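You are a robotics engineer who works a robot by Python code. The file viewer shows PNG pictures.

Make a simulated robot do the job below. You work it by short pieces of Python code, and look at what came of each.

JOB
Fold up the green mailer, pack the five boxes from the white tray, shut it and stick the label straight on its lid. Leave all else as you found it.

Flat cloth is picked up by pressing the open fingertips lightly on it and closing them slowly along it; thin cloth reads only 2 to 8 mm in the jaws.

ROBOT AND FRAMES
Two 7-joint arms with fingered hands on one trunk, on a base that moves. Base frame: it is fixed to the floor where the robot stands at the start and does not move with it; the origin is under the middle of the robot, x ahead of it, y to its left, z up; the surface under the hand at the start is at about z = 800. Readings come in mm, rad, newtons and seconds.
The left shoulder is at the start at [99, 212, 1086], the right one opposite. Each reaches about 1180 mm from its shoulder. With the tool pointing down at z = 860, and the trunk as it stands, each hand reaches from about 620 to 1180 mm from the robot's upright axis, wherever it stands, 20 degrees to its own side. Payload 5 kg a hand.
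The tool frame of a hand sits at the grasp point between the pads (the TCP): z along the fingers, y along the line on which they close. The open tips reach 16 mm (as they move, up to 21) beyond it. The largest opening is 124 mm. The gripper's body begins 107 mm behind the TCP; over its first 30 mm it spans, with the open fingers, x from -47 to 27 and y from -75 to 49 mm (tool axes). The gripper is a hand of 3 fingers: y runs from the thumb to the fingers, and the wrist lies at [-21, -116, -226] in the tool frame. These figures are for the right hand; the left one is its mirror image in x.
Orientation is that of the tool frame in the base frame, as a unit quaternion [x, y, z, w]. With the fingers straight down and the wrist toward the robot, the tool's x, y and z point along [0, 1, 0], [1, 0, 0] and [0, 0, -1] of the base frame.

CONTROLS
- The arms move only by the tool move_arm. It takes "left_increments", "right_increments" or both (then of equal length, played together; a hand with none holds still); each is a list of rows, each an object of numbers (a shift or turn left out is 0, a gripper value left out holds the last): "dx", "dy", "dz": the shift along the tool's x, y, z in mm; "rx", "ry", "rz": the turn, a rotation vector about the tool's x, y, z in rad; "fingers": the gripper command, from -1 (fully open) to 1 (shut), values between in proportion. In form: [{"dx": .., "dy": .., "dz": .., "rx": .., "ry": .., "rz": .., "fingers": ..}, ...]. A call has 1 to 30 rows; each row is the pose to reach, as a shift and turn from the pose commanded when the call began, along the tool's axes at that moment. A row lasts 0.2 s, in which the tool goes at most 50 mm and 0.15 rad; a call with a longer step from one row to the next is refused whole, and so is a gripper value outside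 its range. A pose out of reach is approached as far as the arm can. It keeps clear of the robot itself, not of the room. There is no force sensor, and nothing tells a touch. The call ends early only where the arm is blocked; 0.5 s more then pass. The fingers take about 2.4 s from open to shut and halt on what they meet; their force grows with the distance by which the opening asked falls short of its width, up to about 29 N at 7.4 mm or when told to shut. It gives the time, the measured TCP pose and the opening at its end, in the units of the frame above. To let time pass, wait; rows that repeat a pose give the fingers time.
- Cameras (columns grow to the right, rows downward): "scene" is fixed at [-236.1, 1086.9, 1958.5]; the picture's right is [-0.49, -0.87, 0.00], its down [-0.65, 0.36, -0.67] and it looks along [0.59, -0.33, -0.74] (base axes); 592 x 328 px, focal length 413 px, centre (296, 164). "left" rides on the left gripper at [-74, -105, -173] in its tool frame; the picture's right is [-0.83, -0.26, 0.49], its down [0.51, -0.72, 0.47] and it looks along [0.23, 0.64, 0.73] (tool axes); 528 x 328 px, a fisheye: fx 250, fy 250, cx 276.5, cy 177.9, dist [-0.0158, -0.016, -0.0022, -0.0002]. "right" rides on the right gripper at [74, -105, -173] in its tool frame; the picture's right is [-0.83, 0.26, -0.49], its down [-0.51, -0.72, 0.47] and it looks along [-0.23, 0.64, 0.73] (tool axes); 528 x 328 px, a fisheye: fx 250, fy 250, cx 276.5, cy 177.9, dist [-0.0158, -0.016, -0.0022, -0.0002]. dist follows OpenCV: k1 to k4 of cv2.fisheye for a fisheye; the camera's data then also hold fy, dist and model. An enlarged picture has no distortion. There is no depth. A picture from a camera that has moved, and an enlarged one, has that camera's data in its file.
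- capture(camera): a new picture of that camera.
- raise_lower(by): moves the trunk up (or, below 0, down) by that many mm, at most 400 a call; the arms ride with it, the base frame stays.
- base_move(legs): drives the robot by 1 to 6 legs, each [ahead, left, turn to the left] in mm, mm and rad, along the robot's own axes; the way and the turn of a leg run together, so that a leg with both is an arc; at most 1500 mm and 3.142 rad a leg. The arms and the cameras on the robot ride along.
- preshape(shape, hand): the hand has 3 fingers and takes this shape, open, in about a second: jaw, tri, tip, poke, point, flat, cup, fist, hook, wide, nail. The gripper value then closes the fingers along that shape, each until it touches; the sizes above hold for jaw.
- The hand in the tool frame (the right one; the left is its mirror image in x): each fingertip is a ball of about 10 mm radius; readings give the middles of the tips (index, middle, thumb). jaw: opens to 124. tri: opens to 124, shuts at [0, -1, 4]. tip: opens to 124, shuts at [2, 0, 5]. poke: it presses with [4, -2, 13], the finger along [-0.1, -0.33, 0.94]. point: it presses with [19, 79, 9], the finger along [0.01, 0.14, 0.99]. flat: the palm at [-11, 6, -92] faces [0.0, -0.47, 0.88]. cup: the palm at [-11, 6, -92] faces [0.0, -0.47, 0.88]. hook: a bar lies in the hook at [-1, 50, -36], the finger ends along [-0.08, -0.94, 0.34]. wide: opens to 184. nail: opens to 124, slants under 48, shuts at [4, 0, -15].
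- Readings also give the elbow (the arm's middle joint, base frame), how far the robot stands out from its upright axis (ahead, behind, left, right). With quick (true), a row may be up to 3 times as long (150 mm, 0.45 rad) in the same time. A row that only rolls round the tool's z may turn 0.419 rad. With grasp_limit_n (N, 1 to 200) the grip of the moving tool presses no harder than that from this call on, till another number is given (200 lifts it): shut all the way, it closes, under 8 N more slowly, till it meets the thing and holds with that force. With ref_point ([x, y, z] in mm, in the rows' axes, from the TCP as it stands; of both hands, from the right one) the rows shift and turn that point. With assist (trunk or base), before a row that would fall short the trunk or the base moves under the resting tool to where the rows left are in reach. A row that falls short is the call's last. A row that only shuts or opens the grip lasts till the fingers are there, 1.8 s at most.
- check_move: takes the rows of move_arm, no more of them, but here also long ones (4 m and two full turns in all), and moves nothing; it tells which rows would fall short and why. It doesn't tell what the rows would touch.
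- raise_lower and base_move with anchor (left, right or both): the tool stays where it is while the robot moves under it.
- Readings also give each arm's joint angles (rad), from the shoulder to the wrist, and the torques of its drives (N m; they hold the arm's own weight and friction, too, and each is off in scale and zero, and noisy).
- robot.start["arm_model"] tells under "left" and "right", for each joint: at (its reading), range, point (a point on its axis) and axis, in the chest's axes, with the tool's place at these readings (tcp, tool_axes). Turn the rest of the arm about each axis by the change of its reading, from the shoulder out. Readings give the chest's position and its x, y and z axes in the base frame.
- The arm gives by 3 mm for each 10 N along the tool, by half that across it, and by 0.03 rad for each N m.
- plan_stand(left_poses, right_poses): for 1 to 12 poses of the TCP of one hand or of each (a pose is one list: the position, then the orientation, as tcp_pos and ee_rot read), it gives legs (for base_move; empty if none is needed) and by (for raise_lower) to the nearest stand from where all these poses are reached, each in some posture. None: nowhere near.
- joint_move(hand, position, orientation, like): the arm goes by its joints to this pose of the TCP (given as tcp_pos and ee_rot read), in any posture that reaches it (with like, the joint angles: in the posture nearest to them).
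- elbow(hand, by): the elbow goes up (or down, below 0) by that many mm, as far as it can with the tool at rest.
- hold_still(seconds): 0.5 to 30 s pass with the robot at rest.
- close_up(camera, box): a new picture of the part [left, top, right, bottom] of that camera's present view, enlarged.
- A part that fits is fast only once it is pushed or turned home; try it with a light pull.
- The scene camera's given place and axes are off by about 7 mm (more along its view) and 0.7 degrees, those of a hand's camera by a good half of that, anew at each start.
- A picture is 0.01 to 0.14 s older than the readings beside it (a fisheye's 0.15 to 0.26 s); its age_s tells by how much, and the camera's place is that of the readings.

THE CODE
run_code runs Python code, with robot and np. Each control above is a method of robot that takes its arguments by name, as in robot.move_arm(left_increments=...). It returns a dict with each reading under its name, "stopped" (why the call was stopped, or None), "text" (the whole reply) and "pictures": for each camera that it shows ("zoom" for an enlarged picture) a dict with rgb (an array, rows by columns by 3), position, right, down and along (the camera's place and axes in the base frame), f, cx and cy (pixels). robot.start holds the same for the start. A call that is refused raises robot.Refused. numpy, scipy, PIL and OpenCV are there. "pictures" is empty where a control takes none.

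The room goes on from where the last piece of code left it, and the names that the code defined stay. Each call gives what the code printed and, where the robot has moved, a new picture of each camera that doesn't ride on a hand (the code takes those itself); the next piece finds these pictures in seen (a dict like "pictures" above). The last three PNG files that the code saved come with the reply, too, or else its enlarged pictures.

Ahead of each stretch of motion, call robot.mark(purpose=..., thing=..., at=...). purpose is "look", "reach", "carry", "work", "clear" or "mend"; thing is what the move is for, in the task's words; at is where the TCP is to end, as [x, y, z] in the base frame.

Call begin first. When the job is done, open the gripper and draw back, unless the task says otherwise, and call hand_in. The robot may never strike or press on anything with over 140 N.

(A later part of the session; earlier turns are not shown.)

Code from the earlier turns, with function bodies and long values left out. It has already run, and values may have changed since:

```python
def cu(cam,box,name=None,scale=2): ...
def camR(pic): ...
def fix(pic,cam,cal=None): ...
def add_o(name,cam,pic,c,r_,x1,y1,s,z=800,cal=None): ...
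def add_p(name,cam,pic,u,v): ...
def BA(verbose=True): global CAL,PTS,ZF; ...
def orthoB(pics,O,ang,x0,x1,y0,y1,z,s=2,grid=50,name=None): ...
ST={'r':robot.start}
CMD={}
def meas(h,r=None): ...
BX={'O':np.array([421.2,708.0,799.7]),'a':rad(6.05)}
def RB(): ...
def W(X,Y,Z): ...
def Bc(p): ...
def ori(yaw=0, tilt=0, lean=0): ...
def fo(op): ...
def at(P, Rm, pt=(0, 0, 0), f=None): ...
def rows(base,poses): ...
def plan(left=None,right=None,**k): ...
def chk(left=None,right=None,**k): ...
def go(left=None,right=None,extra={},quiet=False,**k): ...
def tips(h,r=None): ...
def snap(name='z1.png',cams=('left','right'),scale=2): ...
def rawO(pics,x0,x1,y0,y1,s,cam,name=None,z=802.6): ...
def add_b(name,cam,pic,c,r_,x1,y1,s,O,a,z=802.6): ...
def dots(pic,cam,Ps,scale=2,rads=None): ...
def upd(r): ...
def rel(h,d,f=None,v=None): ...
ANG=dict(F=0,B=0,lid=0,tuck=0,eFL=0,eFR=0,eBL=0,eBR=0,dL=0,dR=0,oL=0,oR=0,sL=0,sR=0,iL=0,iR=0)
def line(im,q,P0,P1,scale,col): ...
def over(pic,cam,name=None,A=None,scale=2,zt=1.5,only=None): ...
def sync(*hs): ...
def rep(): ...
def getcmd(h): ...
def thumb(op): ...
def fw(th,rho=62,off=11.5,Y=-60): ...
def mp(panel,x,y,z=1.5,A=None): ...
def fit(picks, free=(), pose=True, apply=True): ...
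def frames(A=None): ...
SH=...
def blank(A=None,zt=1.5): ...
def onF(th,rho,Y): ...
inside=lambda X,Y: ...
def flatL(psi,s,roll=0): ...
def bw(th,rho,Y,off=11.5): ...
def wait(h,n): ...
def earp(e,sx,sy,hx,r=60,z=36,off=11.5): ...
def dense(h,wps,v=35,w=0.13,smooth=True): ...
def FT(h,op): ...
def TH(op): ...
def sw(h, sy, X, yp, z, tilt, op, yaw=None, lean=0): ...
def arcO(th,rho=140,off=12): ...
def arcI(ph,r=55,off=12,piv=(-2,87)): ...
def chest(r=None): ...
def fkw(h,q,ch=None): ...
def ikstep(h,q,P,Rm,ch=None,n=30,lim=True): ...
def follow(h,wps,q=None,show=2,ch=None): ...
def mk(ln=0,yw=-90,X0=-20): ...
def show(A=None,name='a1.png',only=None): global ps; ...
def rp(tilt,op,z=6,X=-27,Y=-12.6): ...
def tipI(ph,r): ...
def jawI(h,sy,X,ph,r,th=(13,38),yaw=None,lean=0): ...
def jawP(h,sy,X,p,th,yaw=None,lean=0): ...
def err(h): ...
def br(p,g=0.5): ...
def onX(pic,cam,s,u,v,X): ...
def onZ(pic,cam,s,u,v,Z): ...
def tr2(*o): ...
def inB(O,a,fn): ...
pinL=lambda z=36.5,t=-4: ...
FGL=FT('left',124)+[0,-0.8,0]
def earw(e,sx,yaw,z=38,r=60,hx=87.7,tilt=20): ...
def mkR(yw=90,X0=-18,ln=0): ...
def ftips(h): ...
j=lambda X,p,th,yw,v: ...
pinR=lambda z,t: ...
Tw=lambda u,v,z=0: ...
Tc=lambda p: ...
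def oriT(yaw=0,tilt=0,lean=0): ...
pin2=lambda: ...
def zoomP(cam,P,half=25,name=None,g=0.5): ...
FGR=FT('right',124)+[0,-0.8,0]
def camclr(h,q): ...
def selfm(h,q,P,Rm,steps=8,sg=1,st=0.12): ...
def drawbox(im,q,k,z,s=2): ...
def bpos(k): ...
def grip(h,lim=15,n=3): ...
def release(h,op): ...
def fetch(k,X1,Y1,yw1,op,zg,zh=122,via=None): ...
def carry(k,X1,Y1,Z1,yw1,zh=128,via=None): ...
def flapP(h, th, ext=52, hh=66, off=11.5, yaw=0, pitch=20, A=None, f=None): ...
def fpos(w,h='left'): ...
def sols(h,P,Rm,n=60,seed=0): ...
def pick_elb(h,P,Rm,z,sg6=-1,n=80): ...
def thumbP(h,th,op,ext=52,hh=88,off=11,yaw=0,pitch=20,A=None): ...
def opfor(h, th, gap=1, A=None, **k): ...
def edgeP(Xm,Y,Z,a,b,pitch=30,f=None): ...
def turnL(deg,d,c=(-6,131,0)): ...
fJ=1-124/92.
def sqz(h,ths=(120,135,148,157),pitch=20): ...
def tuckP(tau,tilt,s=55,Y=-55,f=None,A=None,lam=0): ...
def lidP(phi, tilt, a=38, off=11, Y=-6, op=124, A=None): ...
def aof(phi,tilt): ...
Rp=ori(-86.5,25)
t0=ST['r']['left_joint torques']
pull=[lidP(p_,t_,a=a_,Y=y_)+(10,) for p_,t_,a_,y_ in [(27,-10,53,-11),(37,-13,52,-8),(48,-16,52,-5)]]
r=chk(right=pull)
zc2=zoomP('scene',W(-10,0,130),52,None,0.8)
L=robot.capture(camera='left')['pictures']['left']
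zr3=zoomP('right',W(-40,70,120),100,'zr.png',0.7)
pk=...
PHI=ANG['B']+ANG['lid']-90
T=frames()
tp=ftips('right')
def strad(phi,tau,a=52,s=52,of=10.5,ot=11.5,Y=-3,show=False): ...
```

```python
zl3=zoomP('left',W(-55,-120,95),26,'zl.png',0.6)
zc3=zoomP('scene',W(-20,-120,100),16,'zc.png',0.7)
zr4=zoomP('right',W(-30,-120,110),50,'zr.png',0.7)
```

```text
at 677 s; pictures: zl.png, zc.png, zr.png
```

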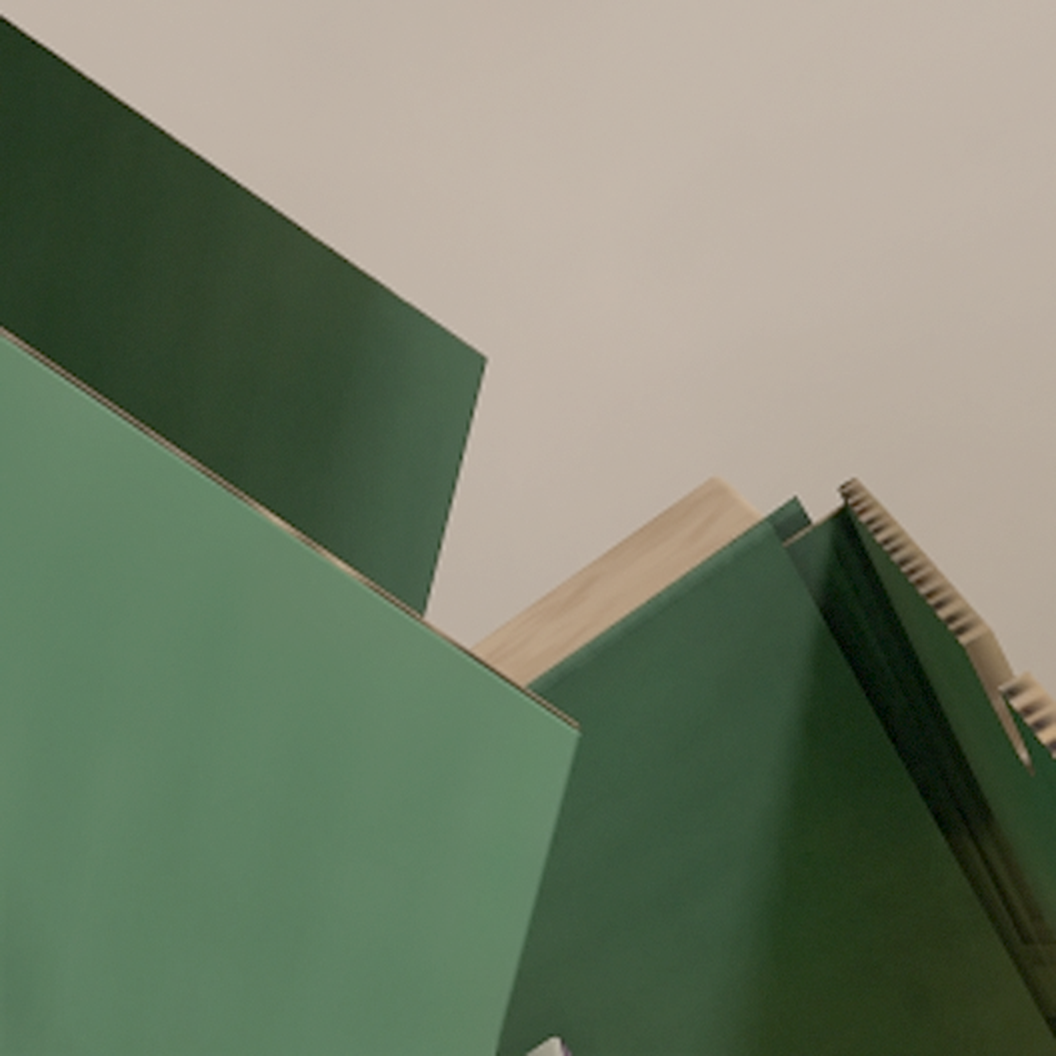

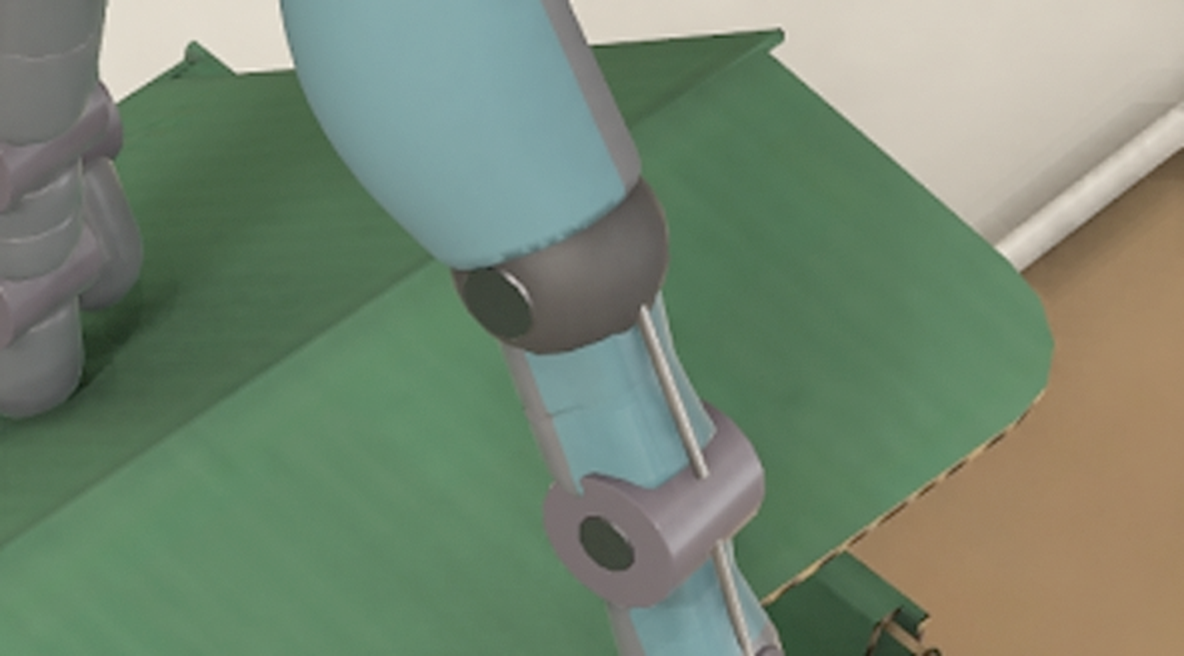

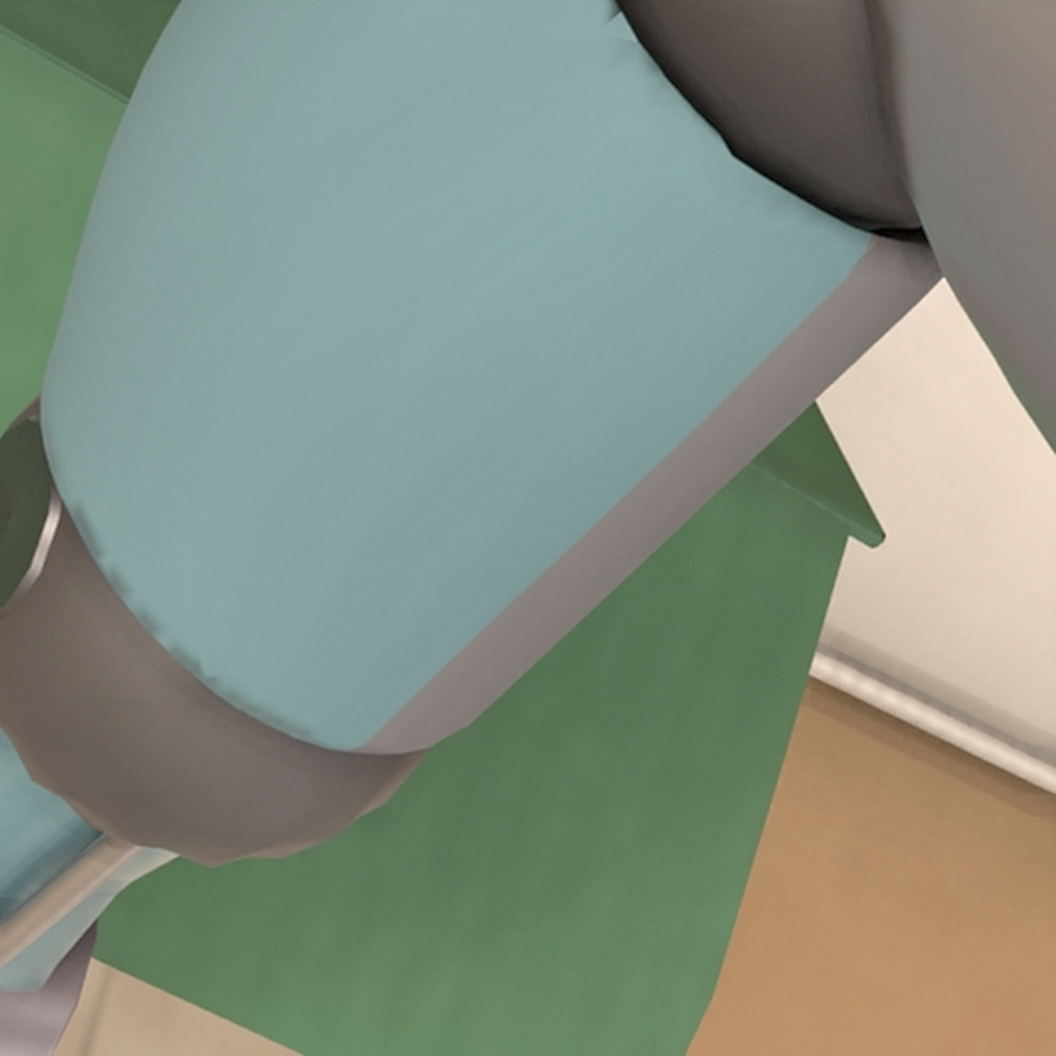

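```python
import inspect
import dis
print(SH)
Fr=frames()
print(Fr.keys())
for k in Fr: print(k, np.round(Fr[k],1) if not isinstance(Fr[k],tuple) else [np.round(x,2) for x in Fr[k]])
for p in [(48,51,56),(48,54,56),(50,65,56),(52,80,55),(54,95,53),(56,105,52),(60,107,51),(64,107,50),(68,106,50)]:
    strad(p[0],p[1],s=p[2],show=True)
print(ftips('right')); print(ftips('left'))
snap('z1.png')
```

```text
{'base': [(84.5, 128), (84.5, -128), (-84.5, -128), (-84.5, 128)], 'F': [(-84.5, 125.5), (-165.5, 125.5), (-165.5, -125.5), (-84.5, -125.5)], 'B': [(84.5, 125.5), (166, 125.5), (166, -125.5), (84.5, -125.5)], 'lid': [(166, 118), (330.5, 118), (330.5, -118), (166, -118)], 'tuck': [(330.5, 113.5), (386, 113.5), (400, 107.5), (406, 93), (406, -93), (400, -107.5), (386, -113.5), (330.5, -113.5)], 'eFL': [(-87.5, 125.5), (-87.5, 202), (-91, 205.5), (-146.5, 205.5), (-159, 180), (-163, 125.5)], 'eBL': [(87.5, 125.5), (87.5, 202), (91, 205.5), (146.5, 205.5), (159, 180), (163, 125.5)], 'dL': [(169, 118), (171, 130), (181, 147), (198, 165), (218, 179), (237.5, 190), (298, 190), (324, 118)], 'oL': [(86, 128), (86, 210), (-86, 210), (-86, 128)], 'sL': [(81.5, 210), (81.5, 216.5), (-81.5, 216.5), (-81.5, 210)], 'iL': [(81.5, 216.5), (79, 296), (62, 296), (60, 299), (30, 299), (28, 296), (-28, 296), (-30, 299), (-60, 299), (-62, 296), (-79, 296), (-81.5, 216.5)], 'slotL1': [(27.5, 119.6), (27.5, 124.2), (62, 124.2), (62, 119.6)], 'slotL-1': [(-27.5, 119.6), (-27.5, 124.2), (-62, 124.2), (-62, 119.6)], 'eFR': [(-87.5, -125.5), (-87.5, -202), (-91, -205.5), (-146.5, -205.5), (-159, -180), (-163, -125.5)], 'eBR': [(87.5, -125.5), (87.5, -202), (91, -205.5), (146.5, -205.5), (159, -180), (163, -125.5)], 'dR': [(169, -118), (171, -130), (181, -147), (198, -165), (218, -179), (237.5, -190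), (298, -190), (324, -118)], 'oR': [(86, -128), (86, -210), (-86, -210), (-86, -128)], 'sR': [(81.5, -210), (81.5, -216.5), (-81.5, -216.5), (-81.5, -210)], 'iR': [(81.5, -216.5), (79, -296), (62, -296), (60, -299), (30, -299), (28, -296), (-28, -296), (-30, -299), (-60, -299), (-62, -296), (-79, -296), (-81.5, -216.5)], 'slotR1': [(27.5, -119.6), (27.5, -124.2), (62, -124.2), (62, -119.6)], 'slotR-1': [(-27.5, -119.6), (-27.5, -124.2), (-62, -124.2), (-62, -119.6)]}
dict_keys(['base', 'F', 'B', 'lid', 'tuck', 'eFL', 'eBL', 'dL', 'oL', 'sL', 'iL', 'eFR', 'eBR', 'dR', 'oR', 'sR', 'iR'])
base [[1. 0. 0. 0.]
 [0. 1. 0. 0.]
 [0. 0. 1. 0.]
 [0. 0. 0. 1.]]
F [[  0.1   0.    1.  -78.9]
 [  0.    1.    0.    0. ]
 [ -1.    0.    0.1 -82.8]
 [  0.    0.    0.    1. ]]
B [[ -0.    0.   -1.   88.6]
 [  0.    1.    0.    0. ]
 [  1.    0.   -0.  -82.9]
 [  0.    0.    0.    1. ]]
lid [[ -0.7   0.   -0.7 207. ]
 [  0.    1.    0.    0. ]
 [  0.7   0.   -0.7 -26.3]
 [  0.    0.    0.    1. ]]
tuck [[ -1.    0.    0.2 281.7]
 [  0.    1.    0.    0. ]
 [ -0.2   0.   -1.  264.4]
 [  0.    0.    0.    1. ]]
eFL [[   0.1    1.     0.  -202.5]
 [   0.     0.    -1.   127. ]
 [  -1.     0.1    0.   -93.2]
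 [   0.     0.     0.     1. ]]
eBL [[ -0.   -1.   -0.  212.5]
 [  0.    0.   -1.  127. ]
 [  1.   -0.   -0.  -79.1]
 [  0.    0.    0.    1. ]]
dL [[ -0.7  -0.7   0.  284.4]
 [  0.   -0.   -1.  122.8]
 [  0.7  -0.7   0.   60.6]
 [  0.    0.    0.    1. ]]
oL [[   1.     0.     0.     0. ]
 [   0.     0.    -1.   129.5]
 [   0.     1.     0.  -126.5]
 [   0.     0.     0.     1. ]]
sL [[  1.    0.    0.    0. ]
 [  0.   -1.   -0.3 328.2]
 [  0.    0.3  -1.   20. ]
 [  0.    0.    0.    1. ]]
iL [[  1.    0.    0.    0. ]
 [  0.   -0.    1.  120.3]
 [  0.   -1.   -0.  302. ]
 [  0.    0.    0.    1. ]]
eFR [[   0.1   -1.     0.  -202.5]
 [   0.     0.     1.  -127. ]
 [  -1.    -0.1    0.   -93.2]
 [   0.     0.     0.     1. ]]
eBR [[  -0.     1.    -0.   212.5]
 [   0.     0.     1.  -127. ]
 [   1.     0.    -0.   -79.1]
 [   0.     0.     0.     1. ]]
dR [[  -0.7    0.7   -0.1  283.7]
 [   0.     0.2    1.  -101.3]
 [   0.7    0.7   -0.1   59.8]
 [   0.     0.     0.     1. ]]
oR [[   1.     0.     0.     0. ]
 [   0.     0.     1.  -129.5]
 [   0.    -1.     0.  -126.5]
 [   0.     0.     0.     1. ]]
sR [[   1.     0.     0.     0. ]
 [   0.    -1.     0.2 -335.1]
 [   0.    -0.2   -1.    48.5]
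 [   0.     0.     0.     1. ]]
iR [[   1.     0.     0.     0. ]
 [   0.    -0.    -1.  -120.1]
 [   0.     1.    -0.   301.1]
 [   0.     0.     0.     1. ]]
48 51 f [  5.  -3. 166.] t [-97.  -3. 196.] op 86 tilt -16 tip [-115.1    0.   182.7]
48 54 f [  5.  -3. 166.] t [-97.  -3. 193.] op 86 tilt -15 tip [-114.4    0.   178.8]
50 65 f [  3.  -3. 163.] t [-100.   -3.  175.] op 82 tilt -7 tip [-113.1    0.   158.2]
52 80 f [ -0.  -3. 160.] t [-96.  -3. 156.] op 76 tilt 3 tip [-104.7    0.   134.8]
54 95 f [ -3.  -3. 158.] t [-88.  -3. 140.] op 67 tilt 12 tip [-91.3   0.  115.7]
56 105 f [ -5.  -3. 155.] t [-82.  -3. 130.] op 60 tilt 18 tip [-80.4   0.  104.1]
60 107 f [-10.  -3. 148.] t [-83.  -3. 118.] op 58 tilt 22 tip [-78.9   0.   92. ]
64 107 f [-15.  -3. 142.] t [-85.  -3. 107.] op 58 tilt 26 tip [-79.1   0.   80.7]
68 106 f [-18.  -3. 135.] t [-87.  -3.  96.] op 58 tilt 29 tip [-79.9   0.   69.7]
[[  -3.8    7.3  168. ]
 [   6.8  -17.   166. ]
 [-129.3    0.4  208. ]]
[[ -2.4 134.3  79. ]
 [ 22.1 134.7  79. ]
 [ -1.  266.3  20. ]]
at 680 s; pictures: scene, z1.png
```

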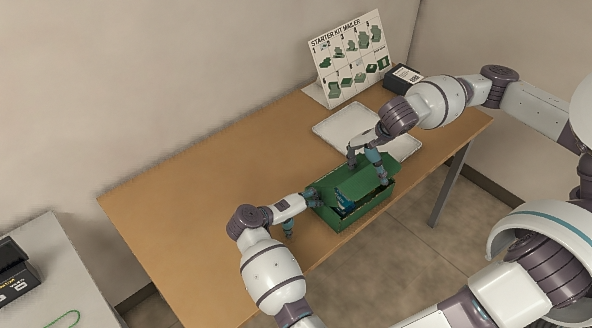

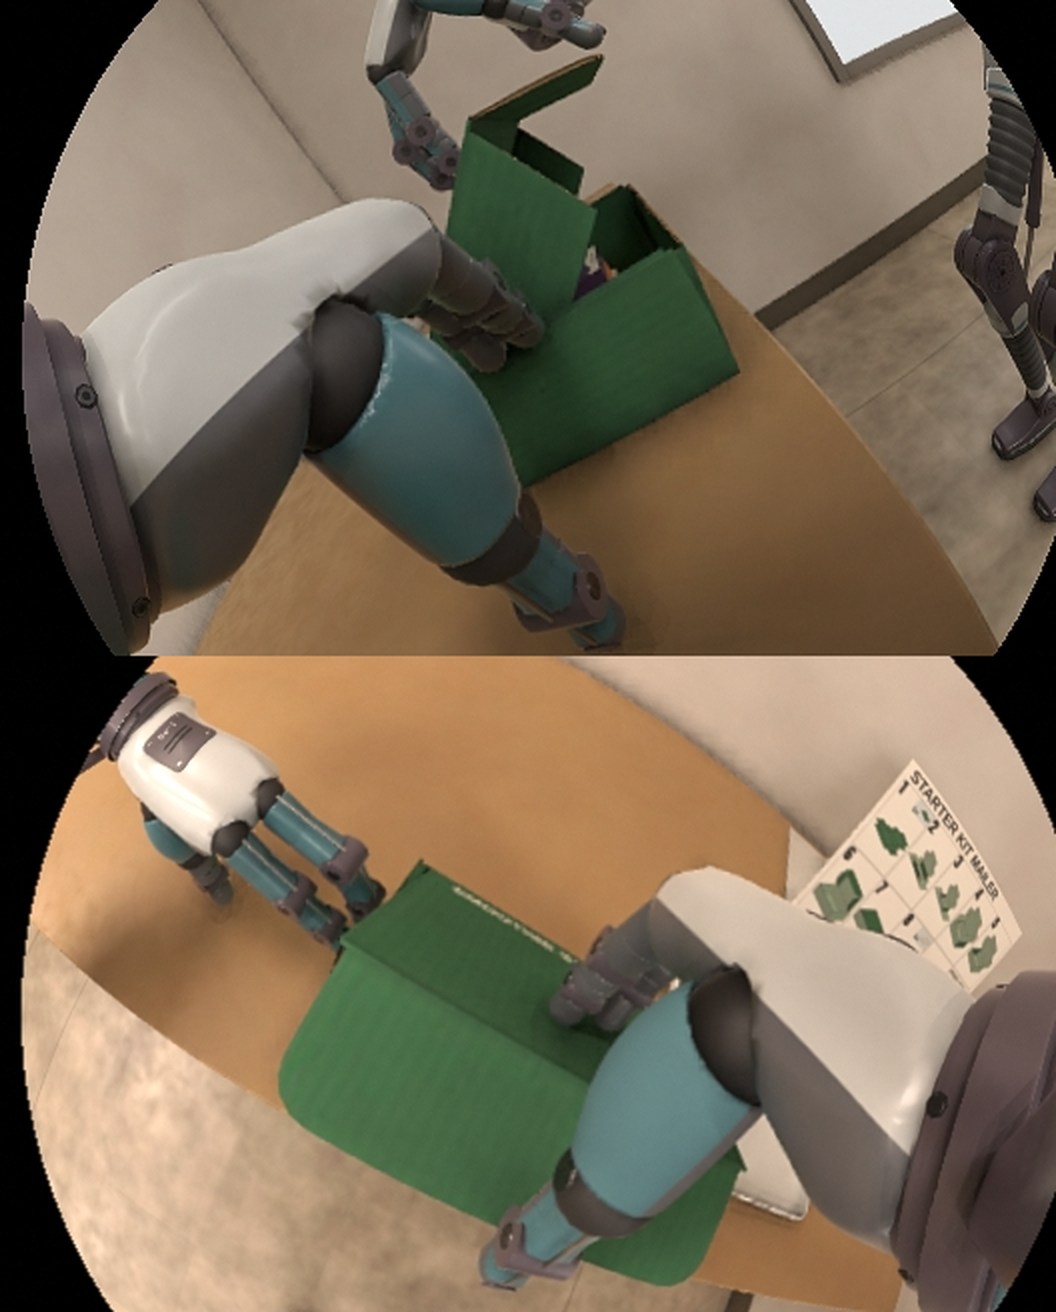

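```python
seq=[(48,51,56),(48,54,56),(50,65,56),(52,80,55),(54,95,53),(56,105,52),(60,107,51)]
wps=[strad(a,b,s=s) for a,b,s in seq]
print(wps[0])
print(follow('right',wps))
print(chk(right=wps))
```

```text
(array([418.3, 493.8, 985. ]), array([[-0.2,  0.9, -0.3],
       [ 1. ,  0.2, -0.1],
       [ 0. , -0.3, -1. ]]), -0.3944128090224308)
1 [ 1.9  0.3 -1.4  1.9  1.1 -1.8  1.5] 0.0 elb [-148. -454.  355.]
3 [ 1.9  0.3 -1.4  1.9  1.1 -1.7  1.5] 0.0 elb [-148. -453.  354.]
5 [ 1.9  0.3 -1.4  1.9  1.  -1.7  1.5] 0.0 elb [-150. -457.  353.]
7 [ 1.9  0.3 -1.5  2.   0.7 -1.7  1.6] 0.0 elb [-152. -462.  349.]
9 [ 1.9  0.3 -1.6  2.1  0.5 -1.8  1.7] 0.0 elb [-152. -459.  344.]
10 [ 1.9  0.3 -1.7  2.1  0.3 -1.8  1.8] 0.0 elb [-152. -453.  337.]
[ 1.9  0.3 -1.7  2.2  0.3 -1.8  1.8]
10 rows: every row is in reach
right fingertips at the last pose, as now bent (base frame): [[469.0, 511.0, 954.0], [484.0, 490.0, 960.0], [350.0, 481.0, 908.0]]
{'stopped': None, 'text': 'every row is in reach\nright fingertips at the last pose, as now bent (base frame): [[469.0, 511.0, 954.0], [484.0, 490.0, 960.0], [350.0, 481.0, 908.0]]', 'every row is in reach': '', 'right fingertips at the last pose, as now bent (base frame)': [[469.0, 511.0, 954.0], [484.0, 490.0, 960.0], [350.0, 481.0, 908.0]], 'pictures': {}}
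at 683 s; pictures: scene
```

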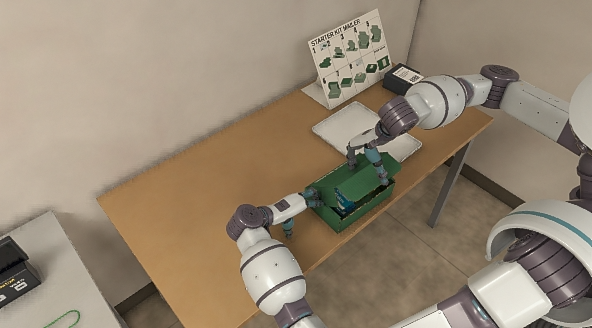

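```python
seq=[(48,51,56),(48,54,56),(50,65,56),(52,80,55),(54,95,53),(56,105,52)]
wps=[strad(a,b,s=s) for a,b,s in seq]
robot.mark(purpose='work',thing='tuck flap of the mailer lid',at=[float(x) for x in wps[-1][0]])
r=go(right=wps,quiet=True)
print(ftips('right')); print(ftips('left')); print(err('right'))
snap('z1.png')
```

```text
[[ -2.7   8.1 155. ]
 [ -2.  -15.4 155. ]
 [-86.5   0.5 130. ]]
[[ -2.4 134.3  79. ]
 [ 22.1 134.7  79. ]
 [ -1.  266.3  20. ]]
[-0.5 -0.1  3.3]
at 686 s; pictures: scene, z1.png
```

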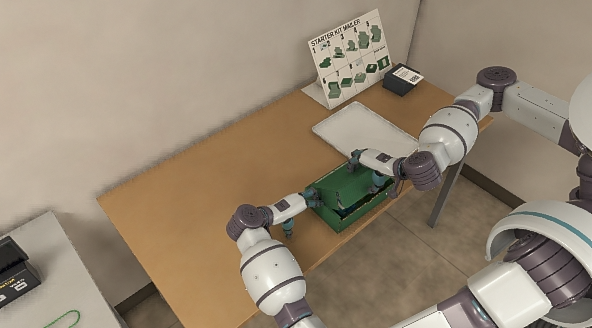

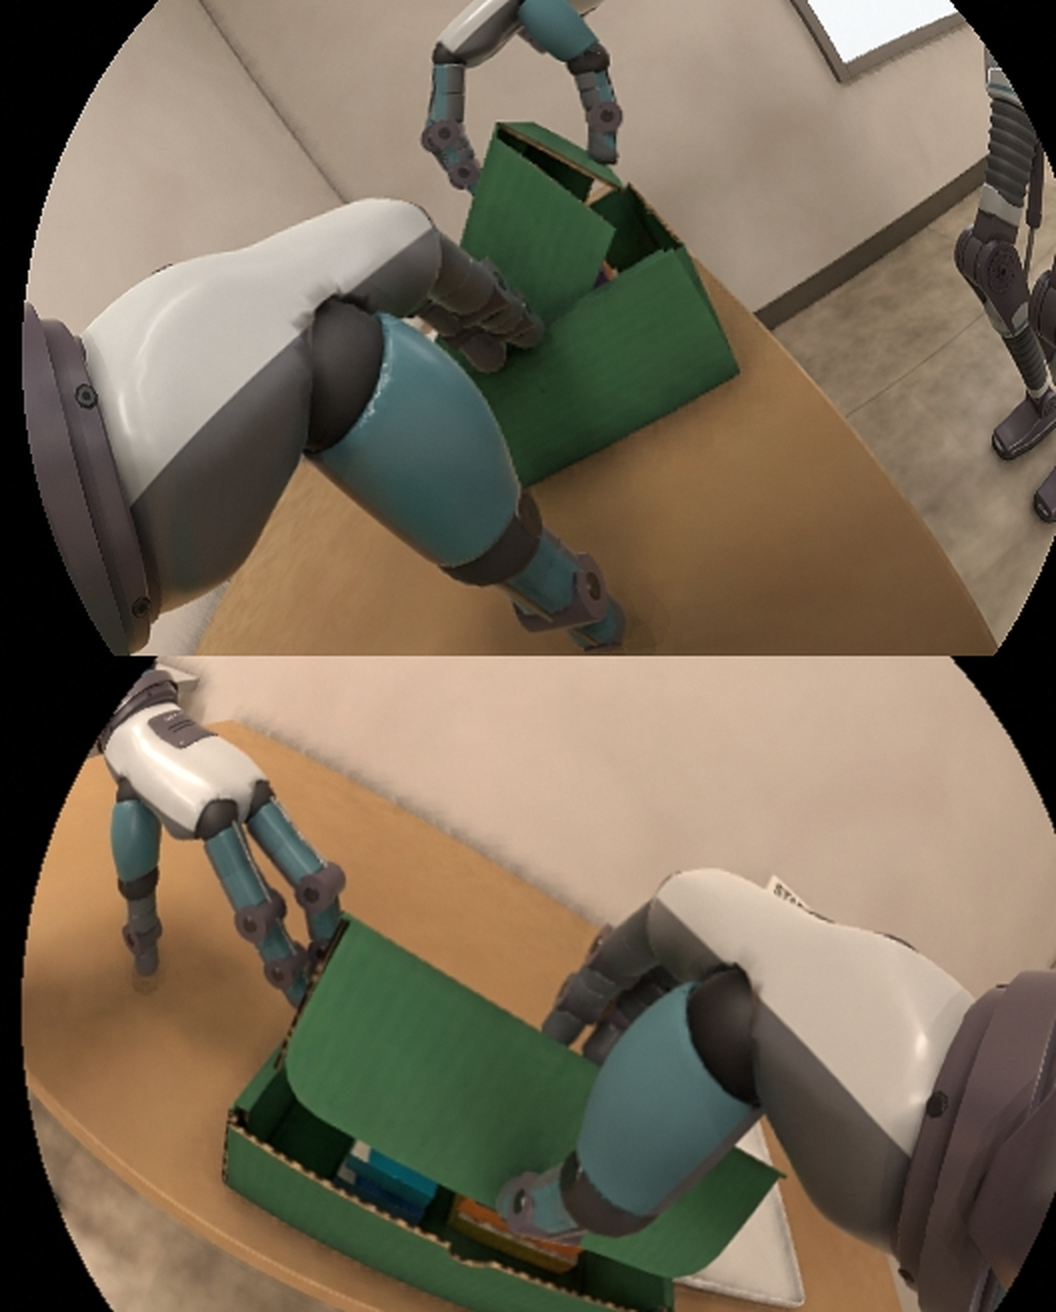

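```python
pl=cu('left',[215,40,385,210],'z2.png',scale=2)
pr=robot.capture(camera='right')['pictures']['right']
A=dict(ANG); A['lid']=56+90-A['B']; A['tuck']=100; A['dR']=88
over(pl,'left','z2.png',A=A,scale=2,only=['F','lid','tuck','dL','dR','oL','oR'])
over(pr,'right','z3.png',A=A,scale=3,only=['F','lid','tuck','dL','dR','oL','oR'])
print(pl['rgb'].shape)
```

```text
(528, 528, 3)
at 686 s; pictures: z2.png, z3.png
```

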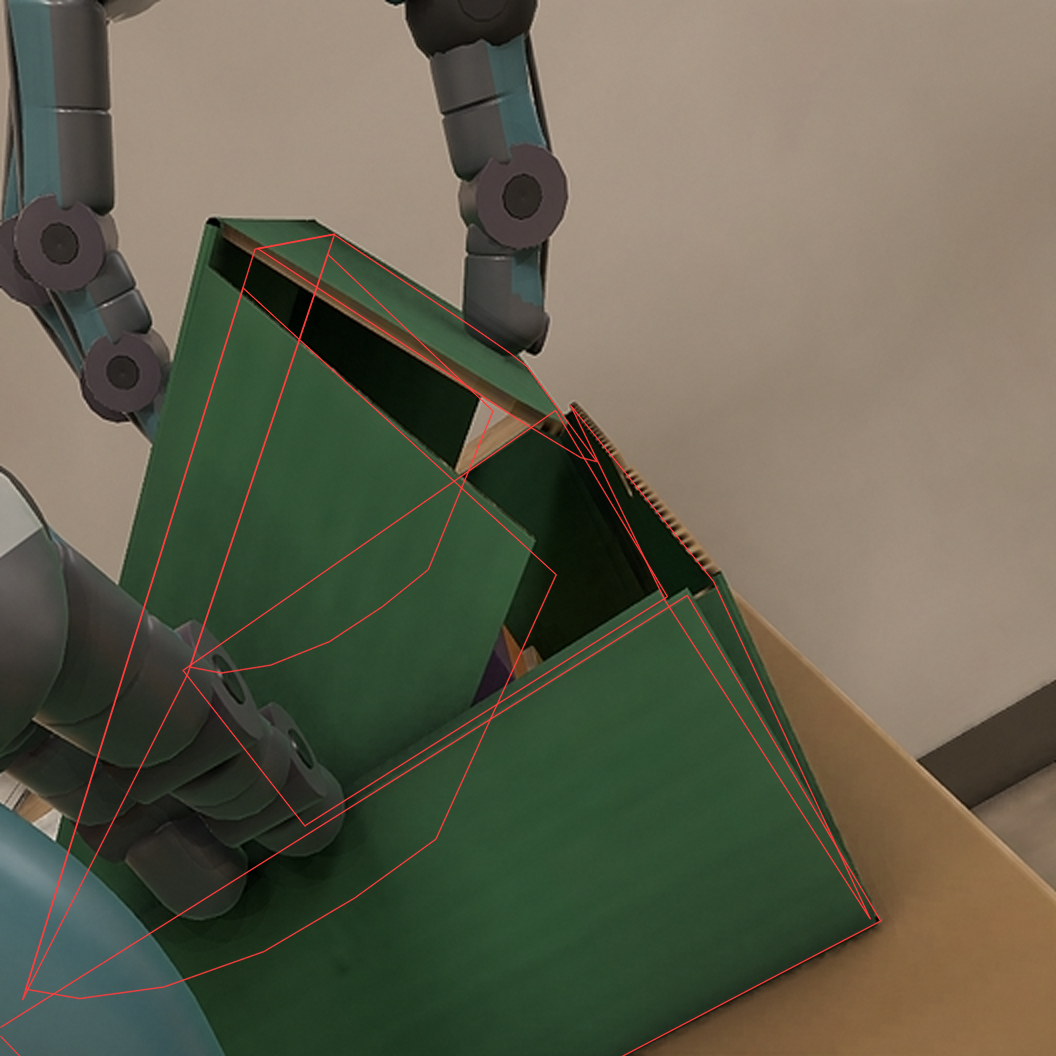

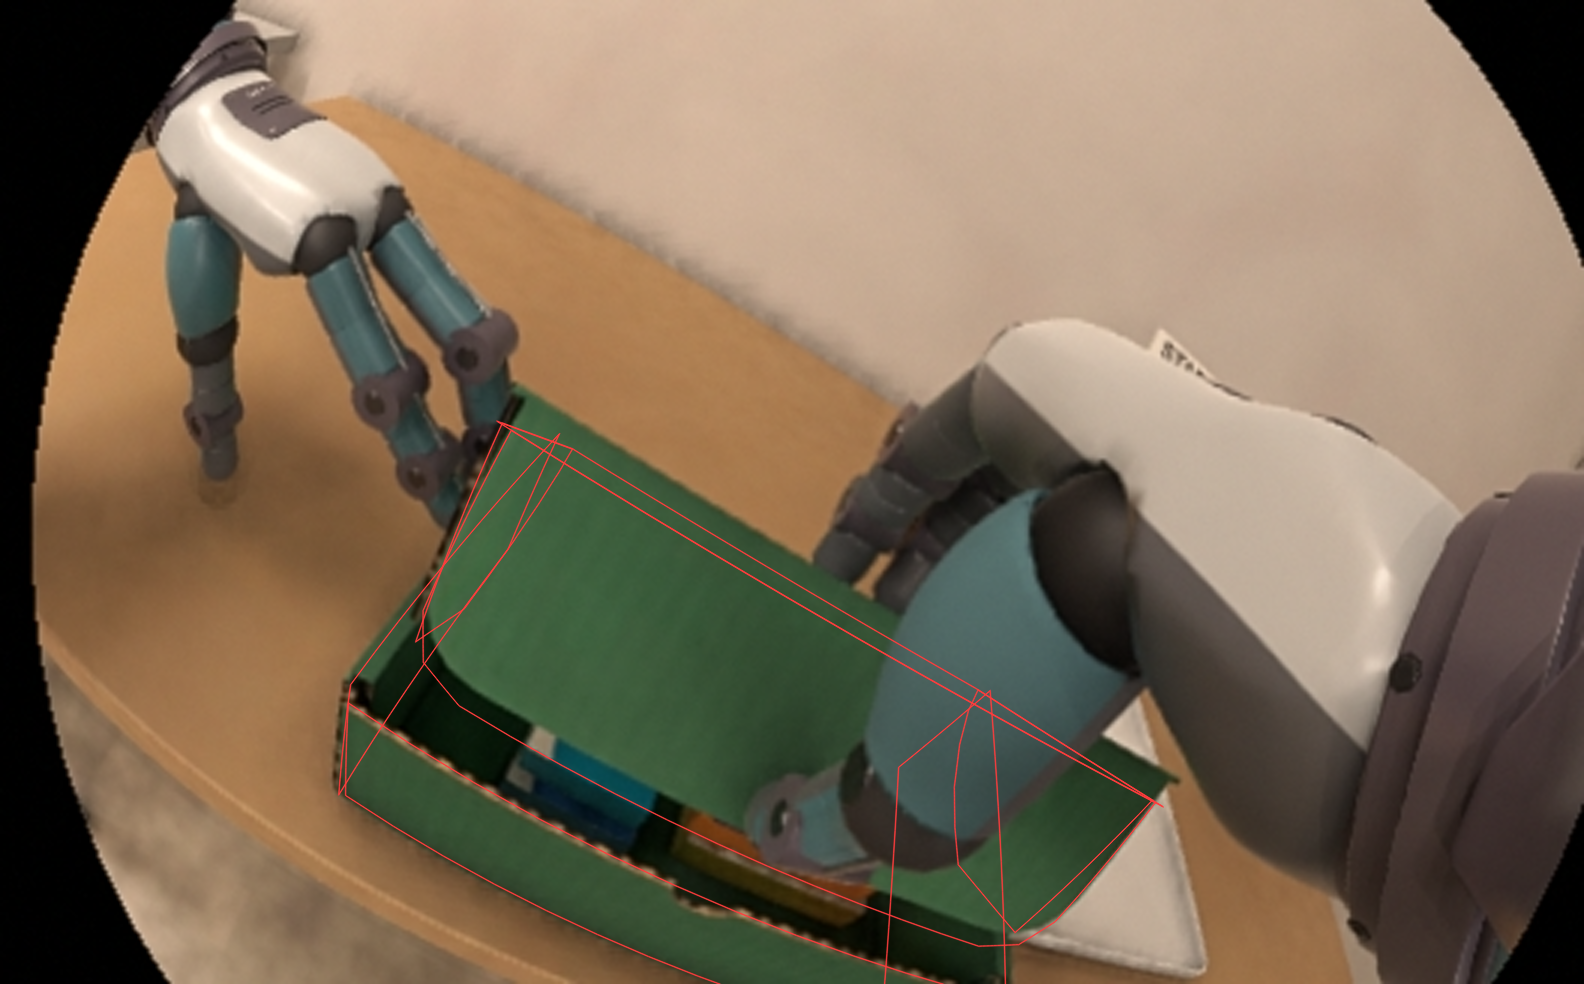

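```python
A=dict(ANG); A['lid']=52.3+90-A['B']; A['tuck']=97; A['dR']=88
over(pl,'left','z2.png',A=A,scale=2,only=['F','lid','tuck','dL','dR','oL','oR'])
over(pr,'right','z3.png',A=A,scale=3,only=['F','lid','tuck','dL','dR','oL','oR'])
Fr=frames(A); print(Fr['tuck']@np.array([406,0,0,1]), Fr['tuck']@np.array([330.5,0,0,1]))
T=np.linalg.inv(Fr['tuck']); print(T@np.r_[ftips('right')[2],1]); T=np.linalg.inv(Fr['lid']); print(T@np.r_[ftips('right')[0],1],T@np.r_[ftips('right')[1],1])
```

```text
[-88.    0.  119.4   1. ] [-49.4   0.  184.3   1. ]
[396.1   0.5  -4.1   1. ]
[277.    8.1  -3.7   1. ] [277.3 -15.2  -3.5   1. ]
at 686 s; pictures: scene, z2.png, z3.png
```

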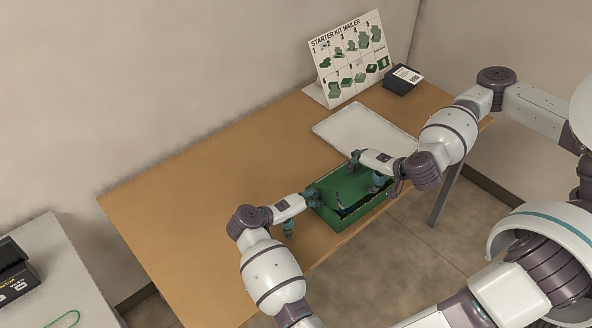

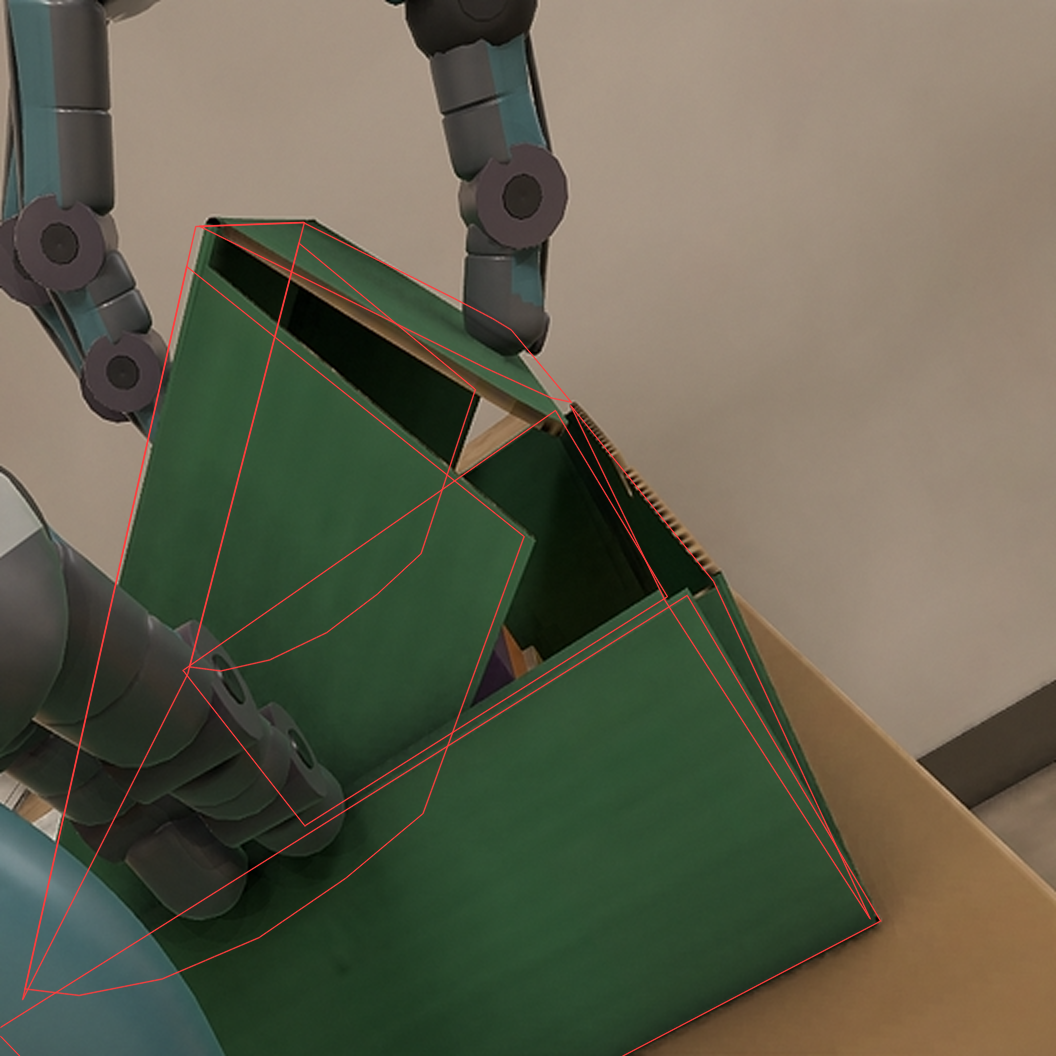

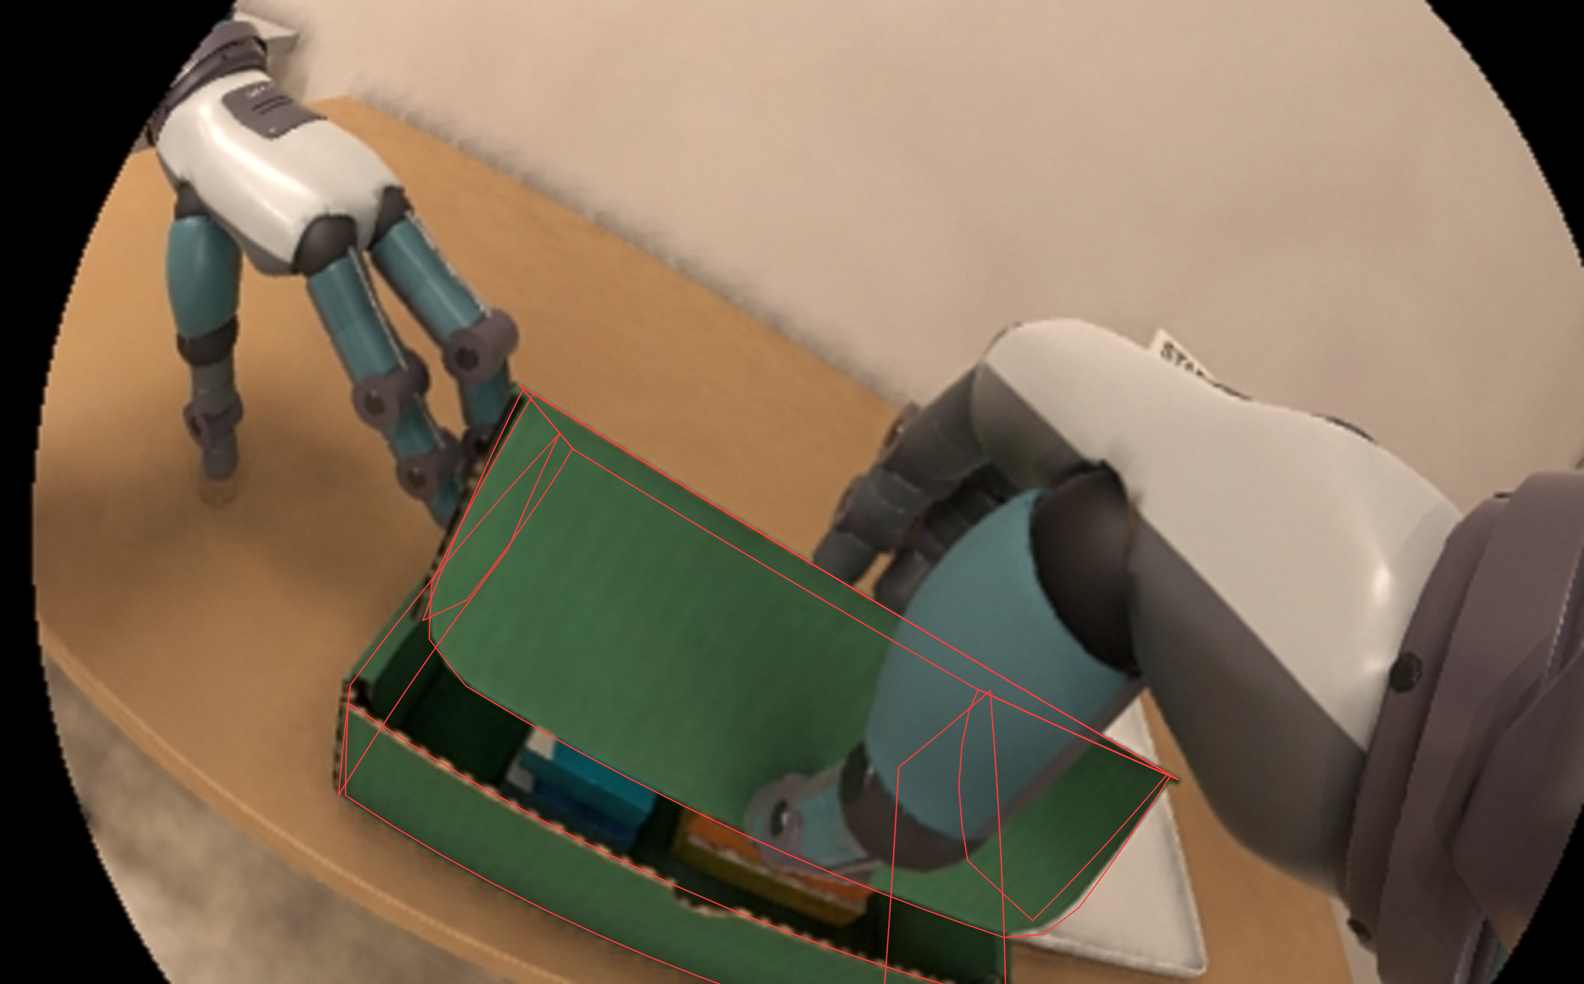

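```python
seq=[(58,107,49),(60,109,46),(62,110,44),(64,110,43)]
wps=[strad(a,b,s=s,show=True) for a,b,s in seq]
print(follow('right',wps))
robot.mark(purpose='work',thing='tuck flap of the mailer lid',at=[float(x) for x in wps[-1][0]])
r=go(right=wps,quiet=True)
print(ftips('right')); print(ftips('left')); print(err('right'))
pl=cu('left',[215,40,385,210],None,scale=2)
pr=robot.capture(camera='right')['pictures']['right']
A=dict(ANG); A['lid']=61+90-A['B']; A['tuck']=106; A['dR']=88
over(pl,'left','z2.png',A=A,scale=2,only=['F','lid','tuck','dL','dR','oL','oR'])
over(pr,'right','z3.png',A=A,scale=3,only=['F','lid','tuck','dL','dR','oL','oR'])
```

```text
58 107 f [ -8.  -3. 151.] t [-81.  -3. 126.] op 57 tilt 19 tip [-78.5   0.   97.6]
60 109 f [-10.  -3. 148.] t [-81.  -3. 122.] op 55 tilt 20 tip [-76.3   0.   91.4]
62 110 f [-12.  -3. 145.] t [-81.  -3. 118.] op 53 tilt 21 tip [-75.2   0.   85.6]
64 110 f [-15.  -3. 142.] t [-82.  -3. 114.] op 52 tilt 23 tip [-75.2   0.   80.1]
1 [ 1.9  0.3 -1.7  2.2  0.3 -1.8  1.8] 0.0 elb [-154. -453.  335.]
[ 1.9  0.3 -1.7  2.2  0.3 -1.8  1.8]
[[ -9.7   8.5 143. ]
 [ -9.1 -15.1 144. ]
 [-88.5   0.9 113. ]]
[[ -2.4 134.3  79. ]
 [ 20.9 133.9  79. ]
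 [ -1.  266.3  20. ]]
[ 0.1 -0.9  3.6]
at 687 s; pictures: scene, z2.png, z3.png
```

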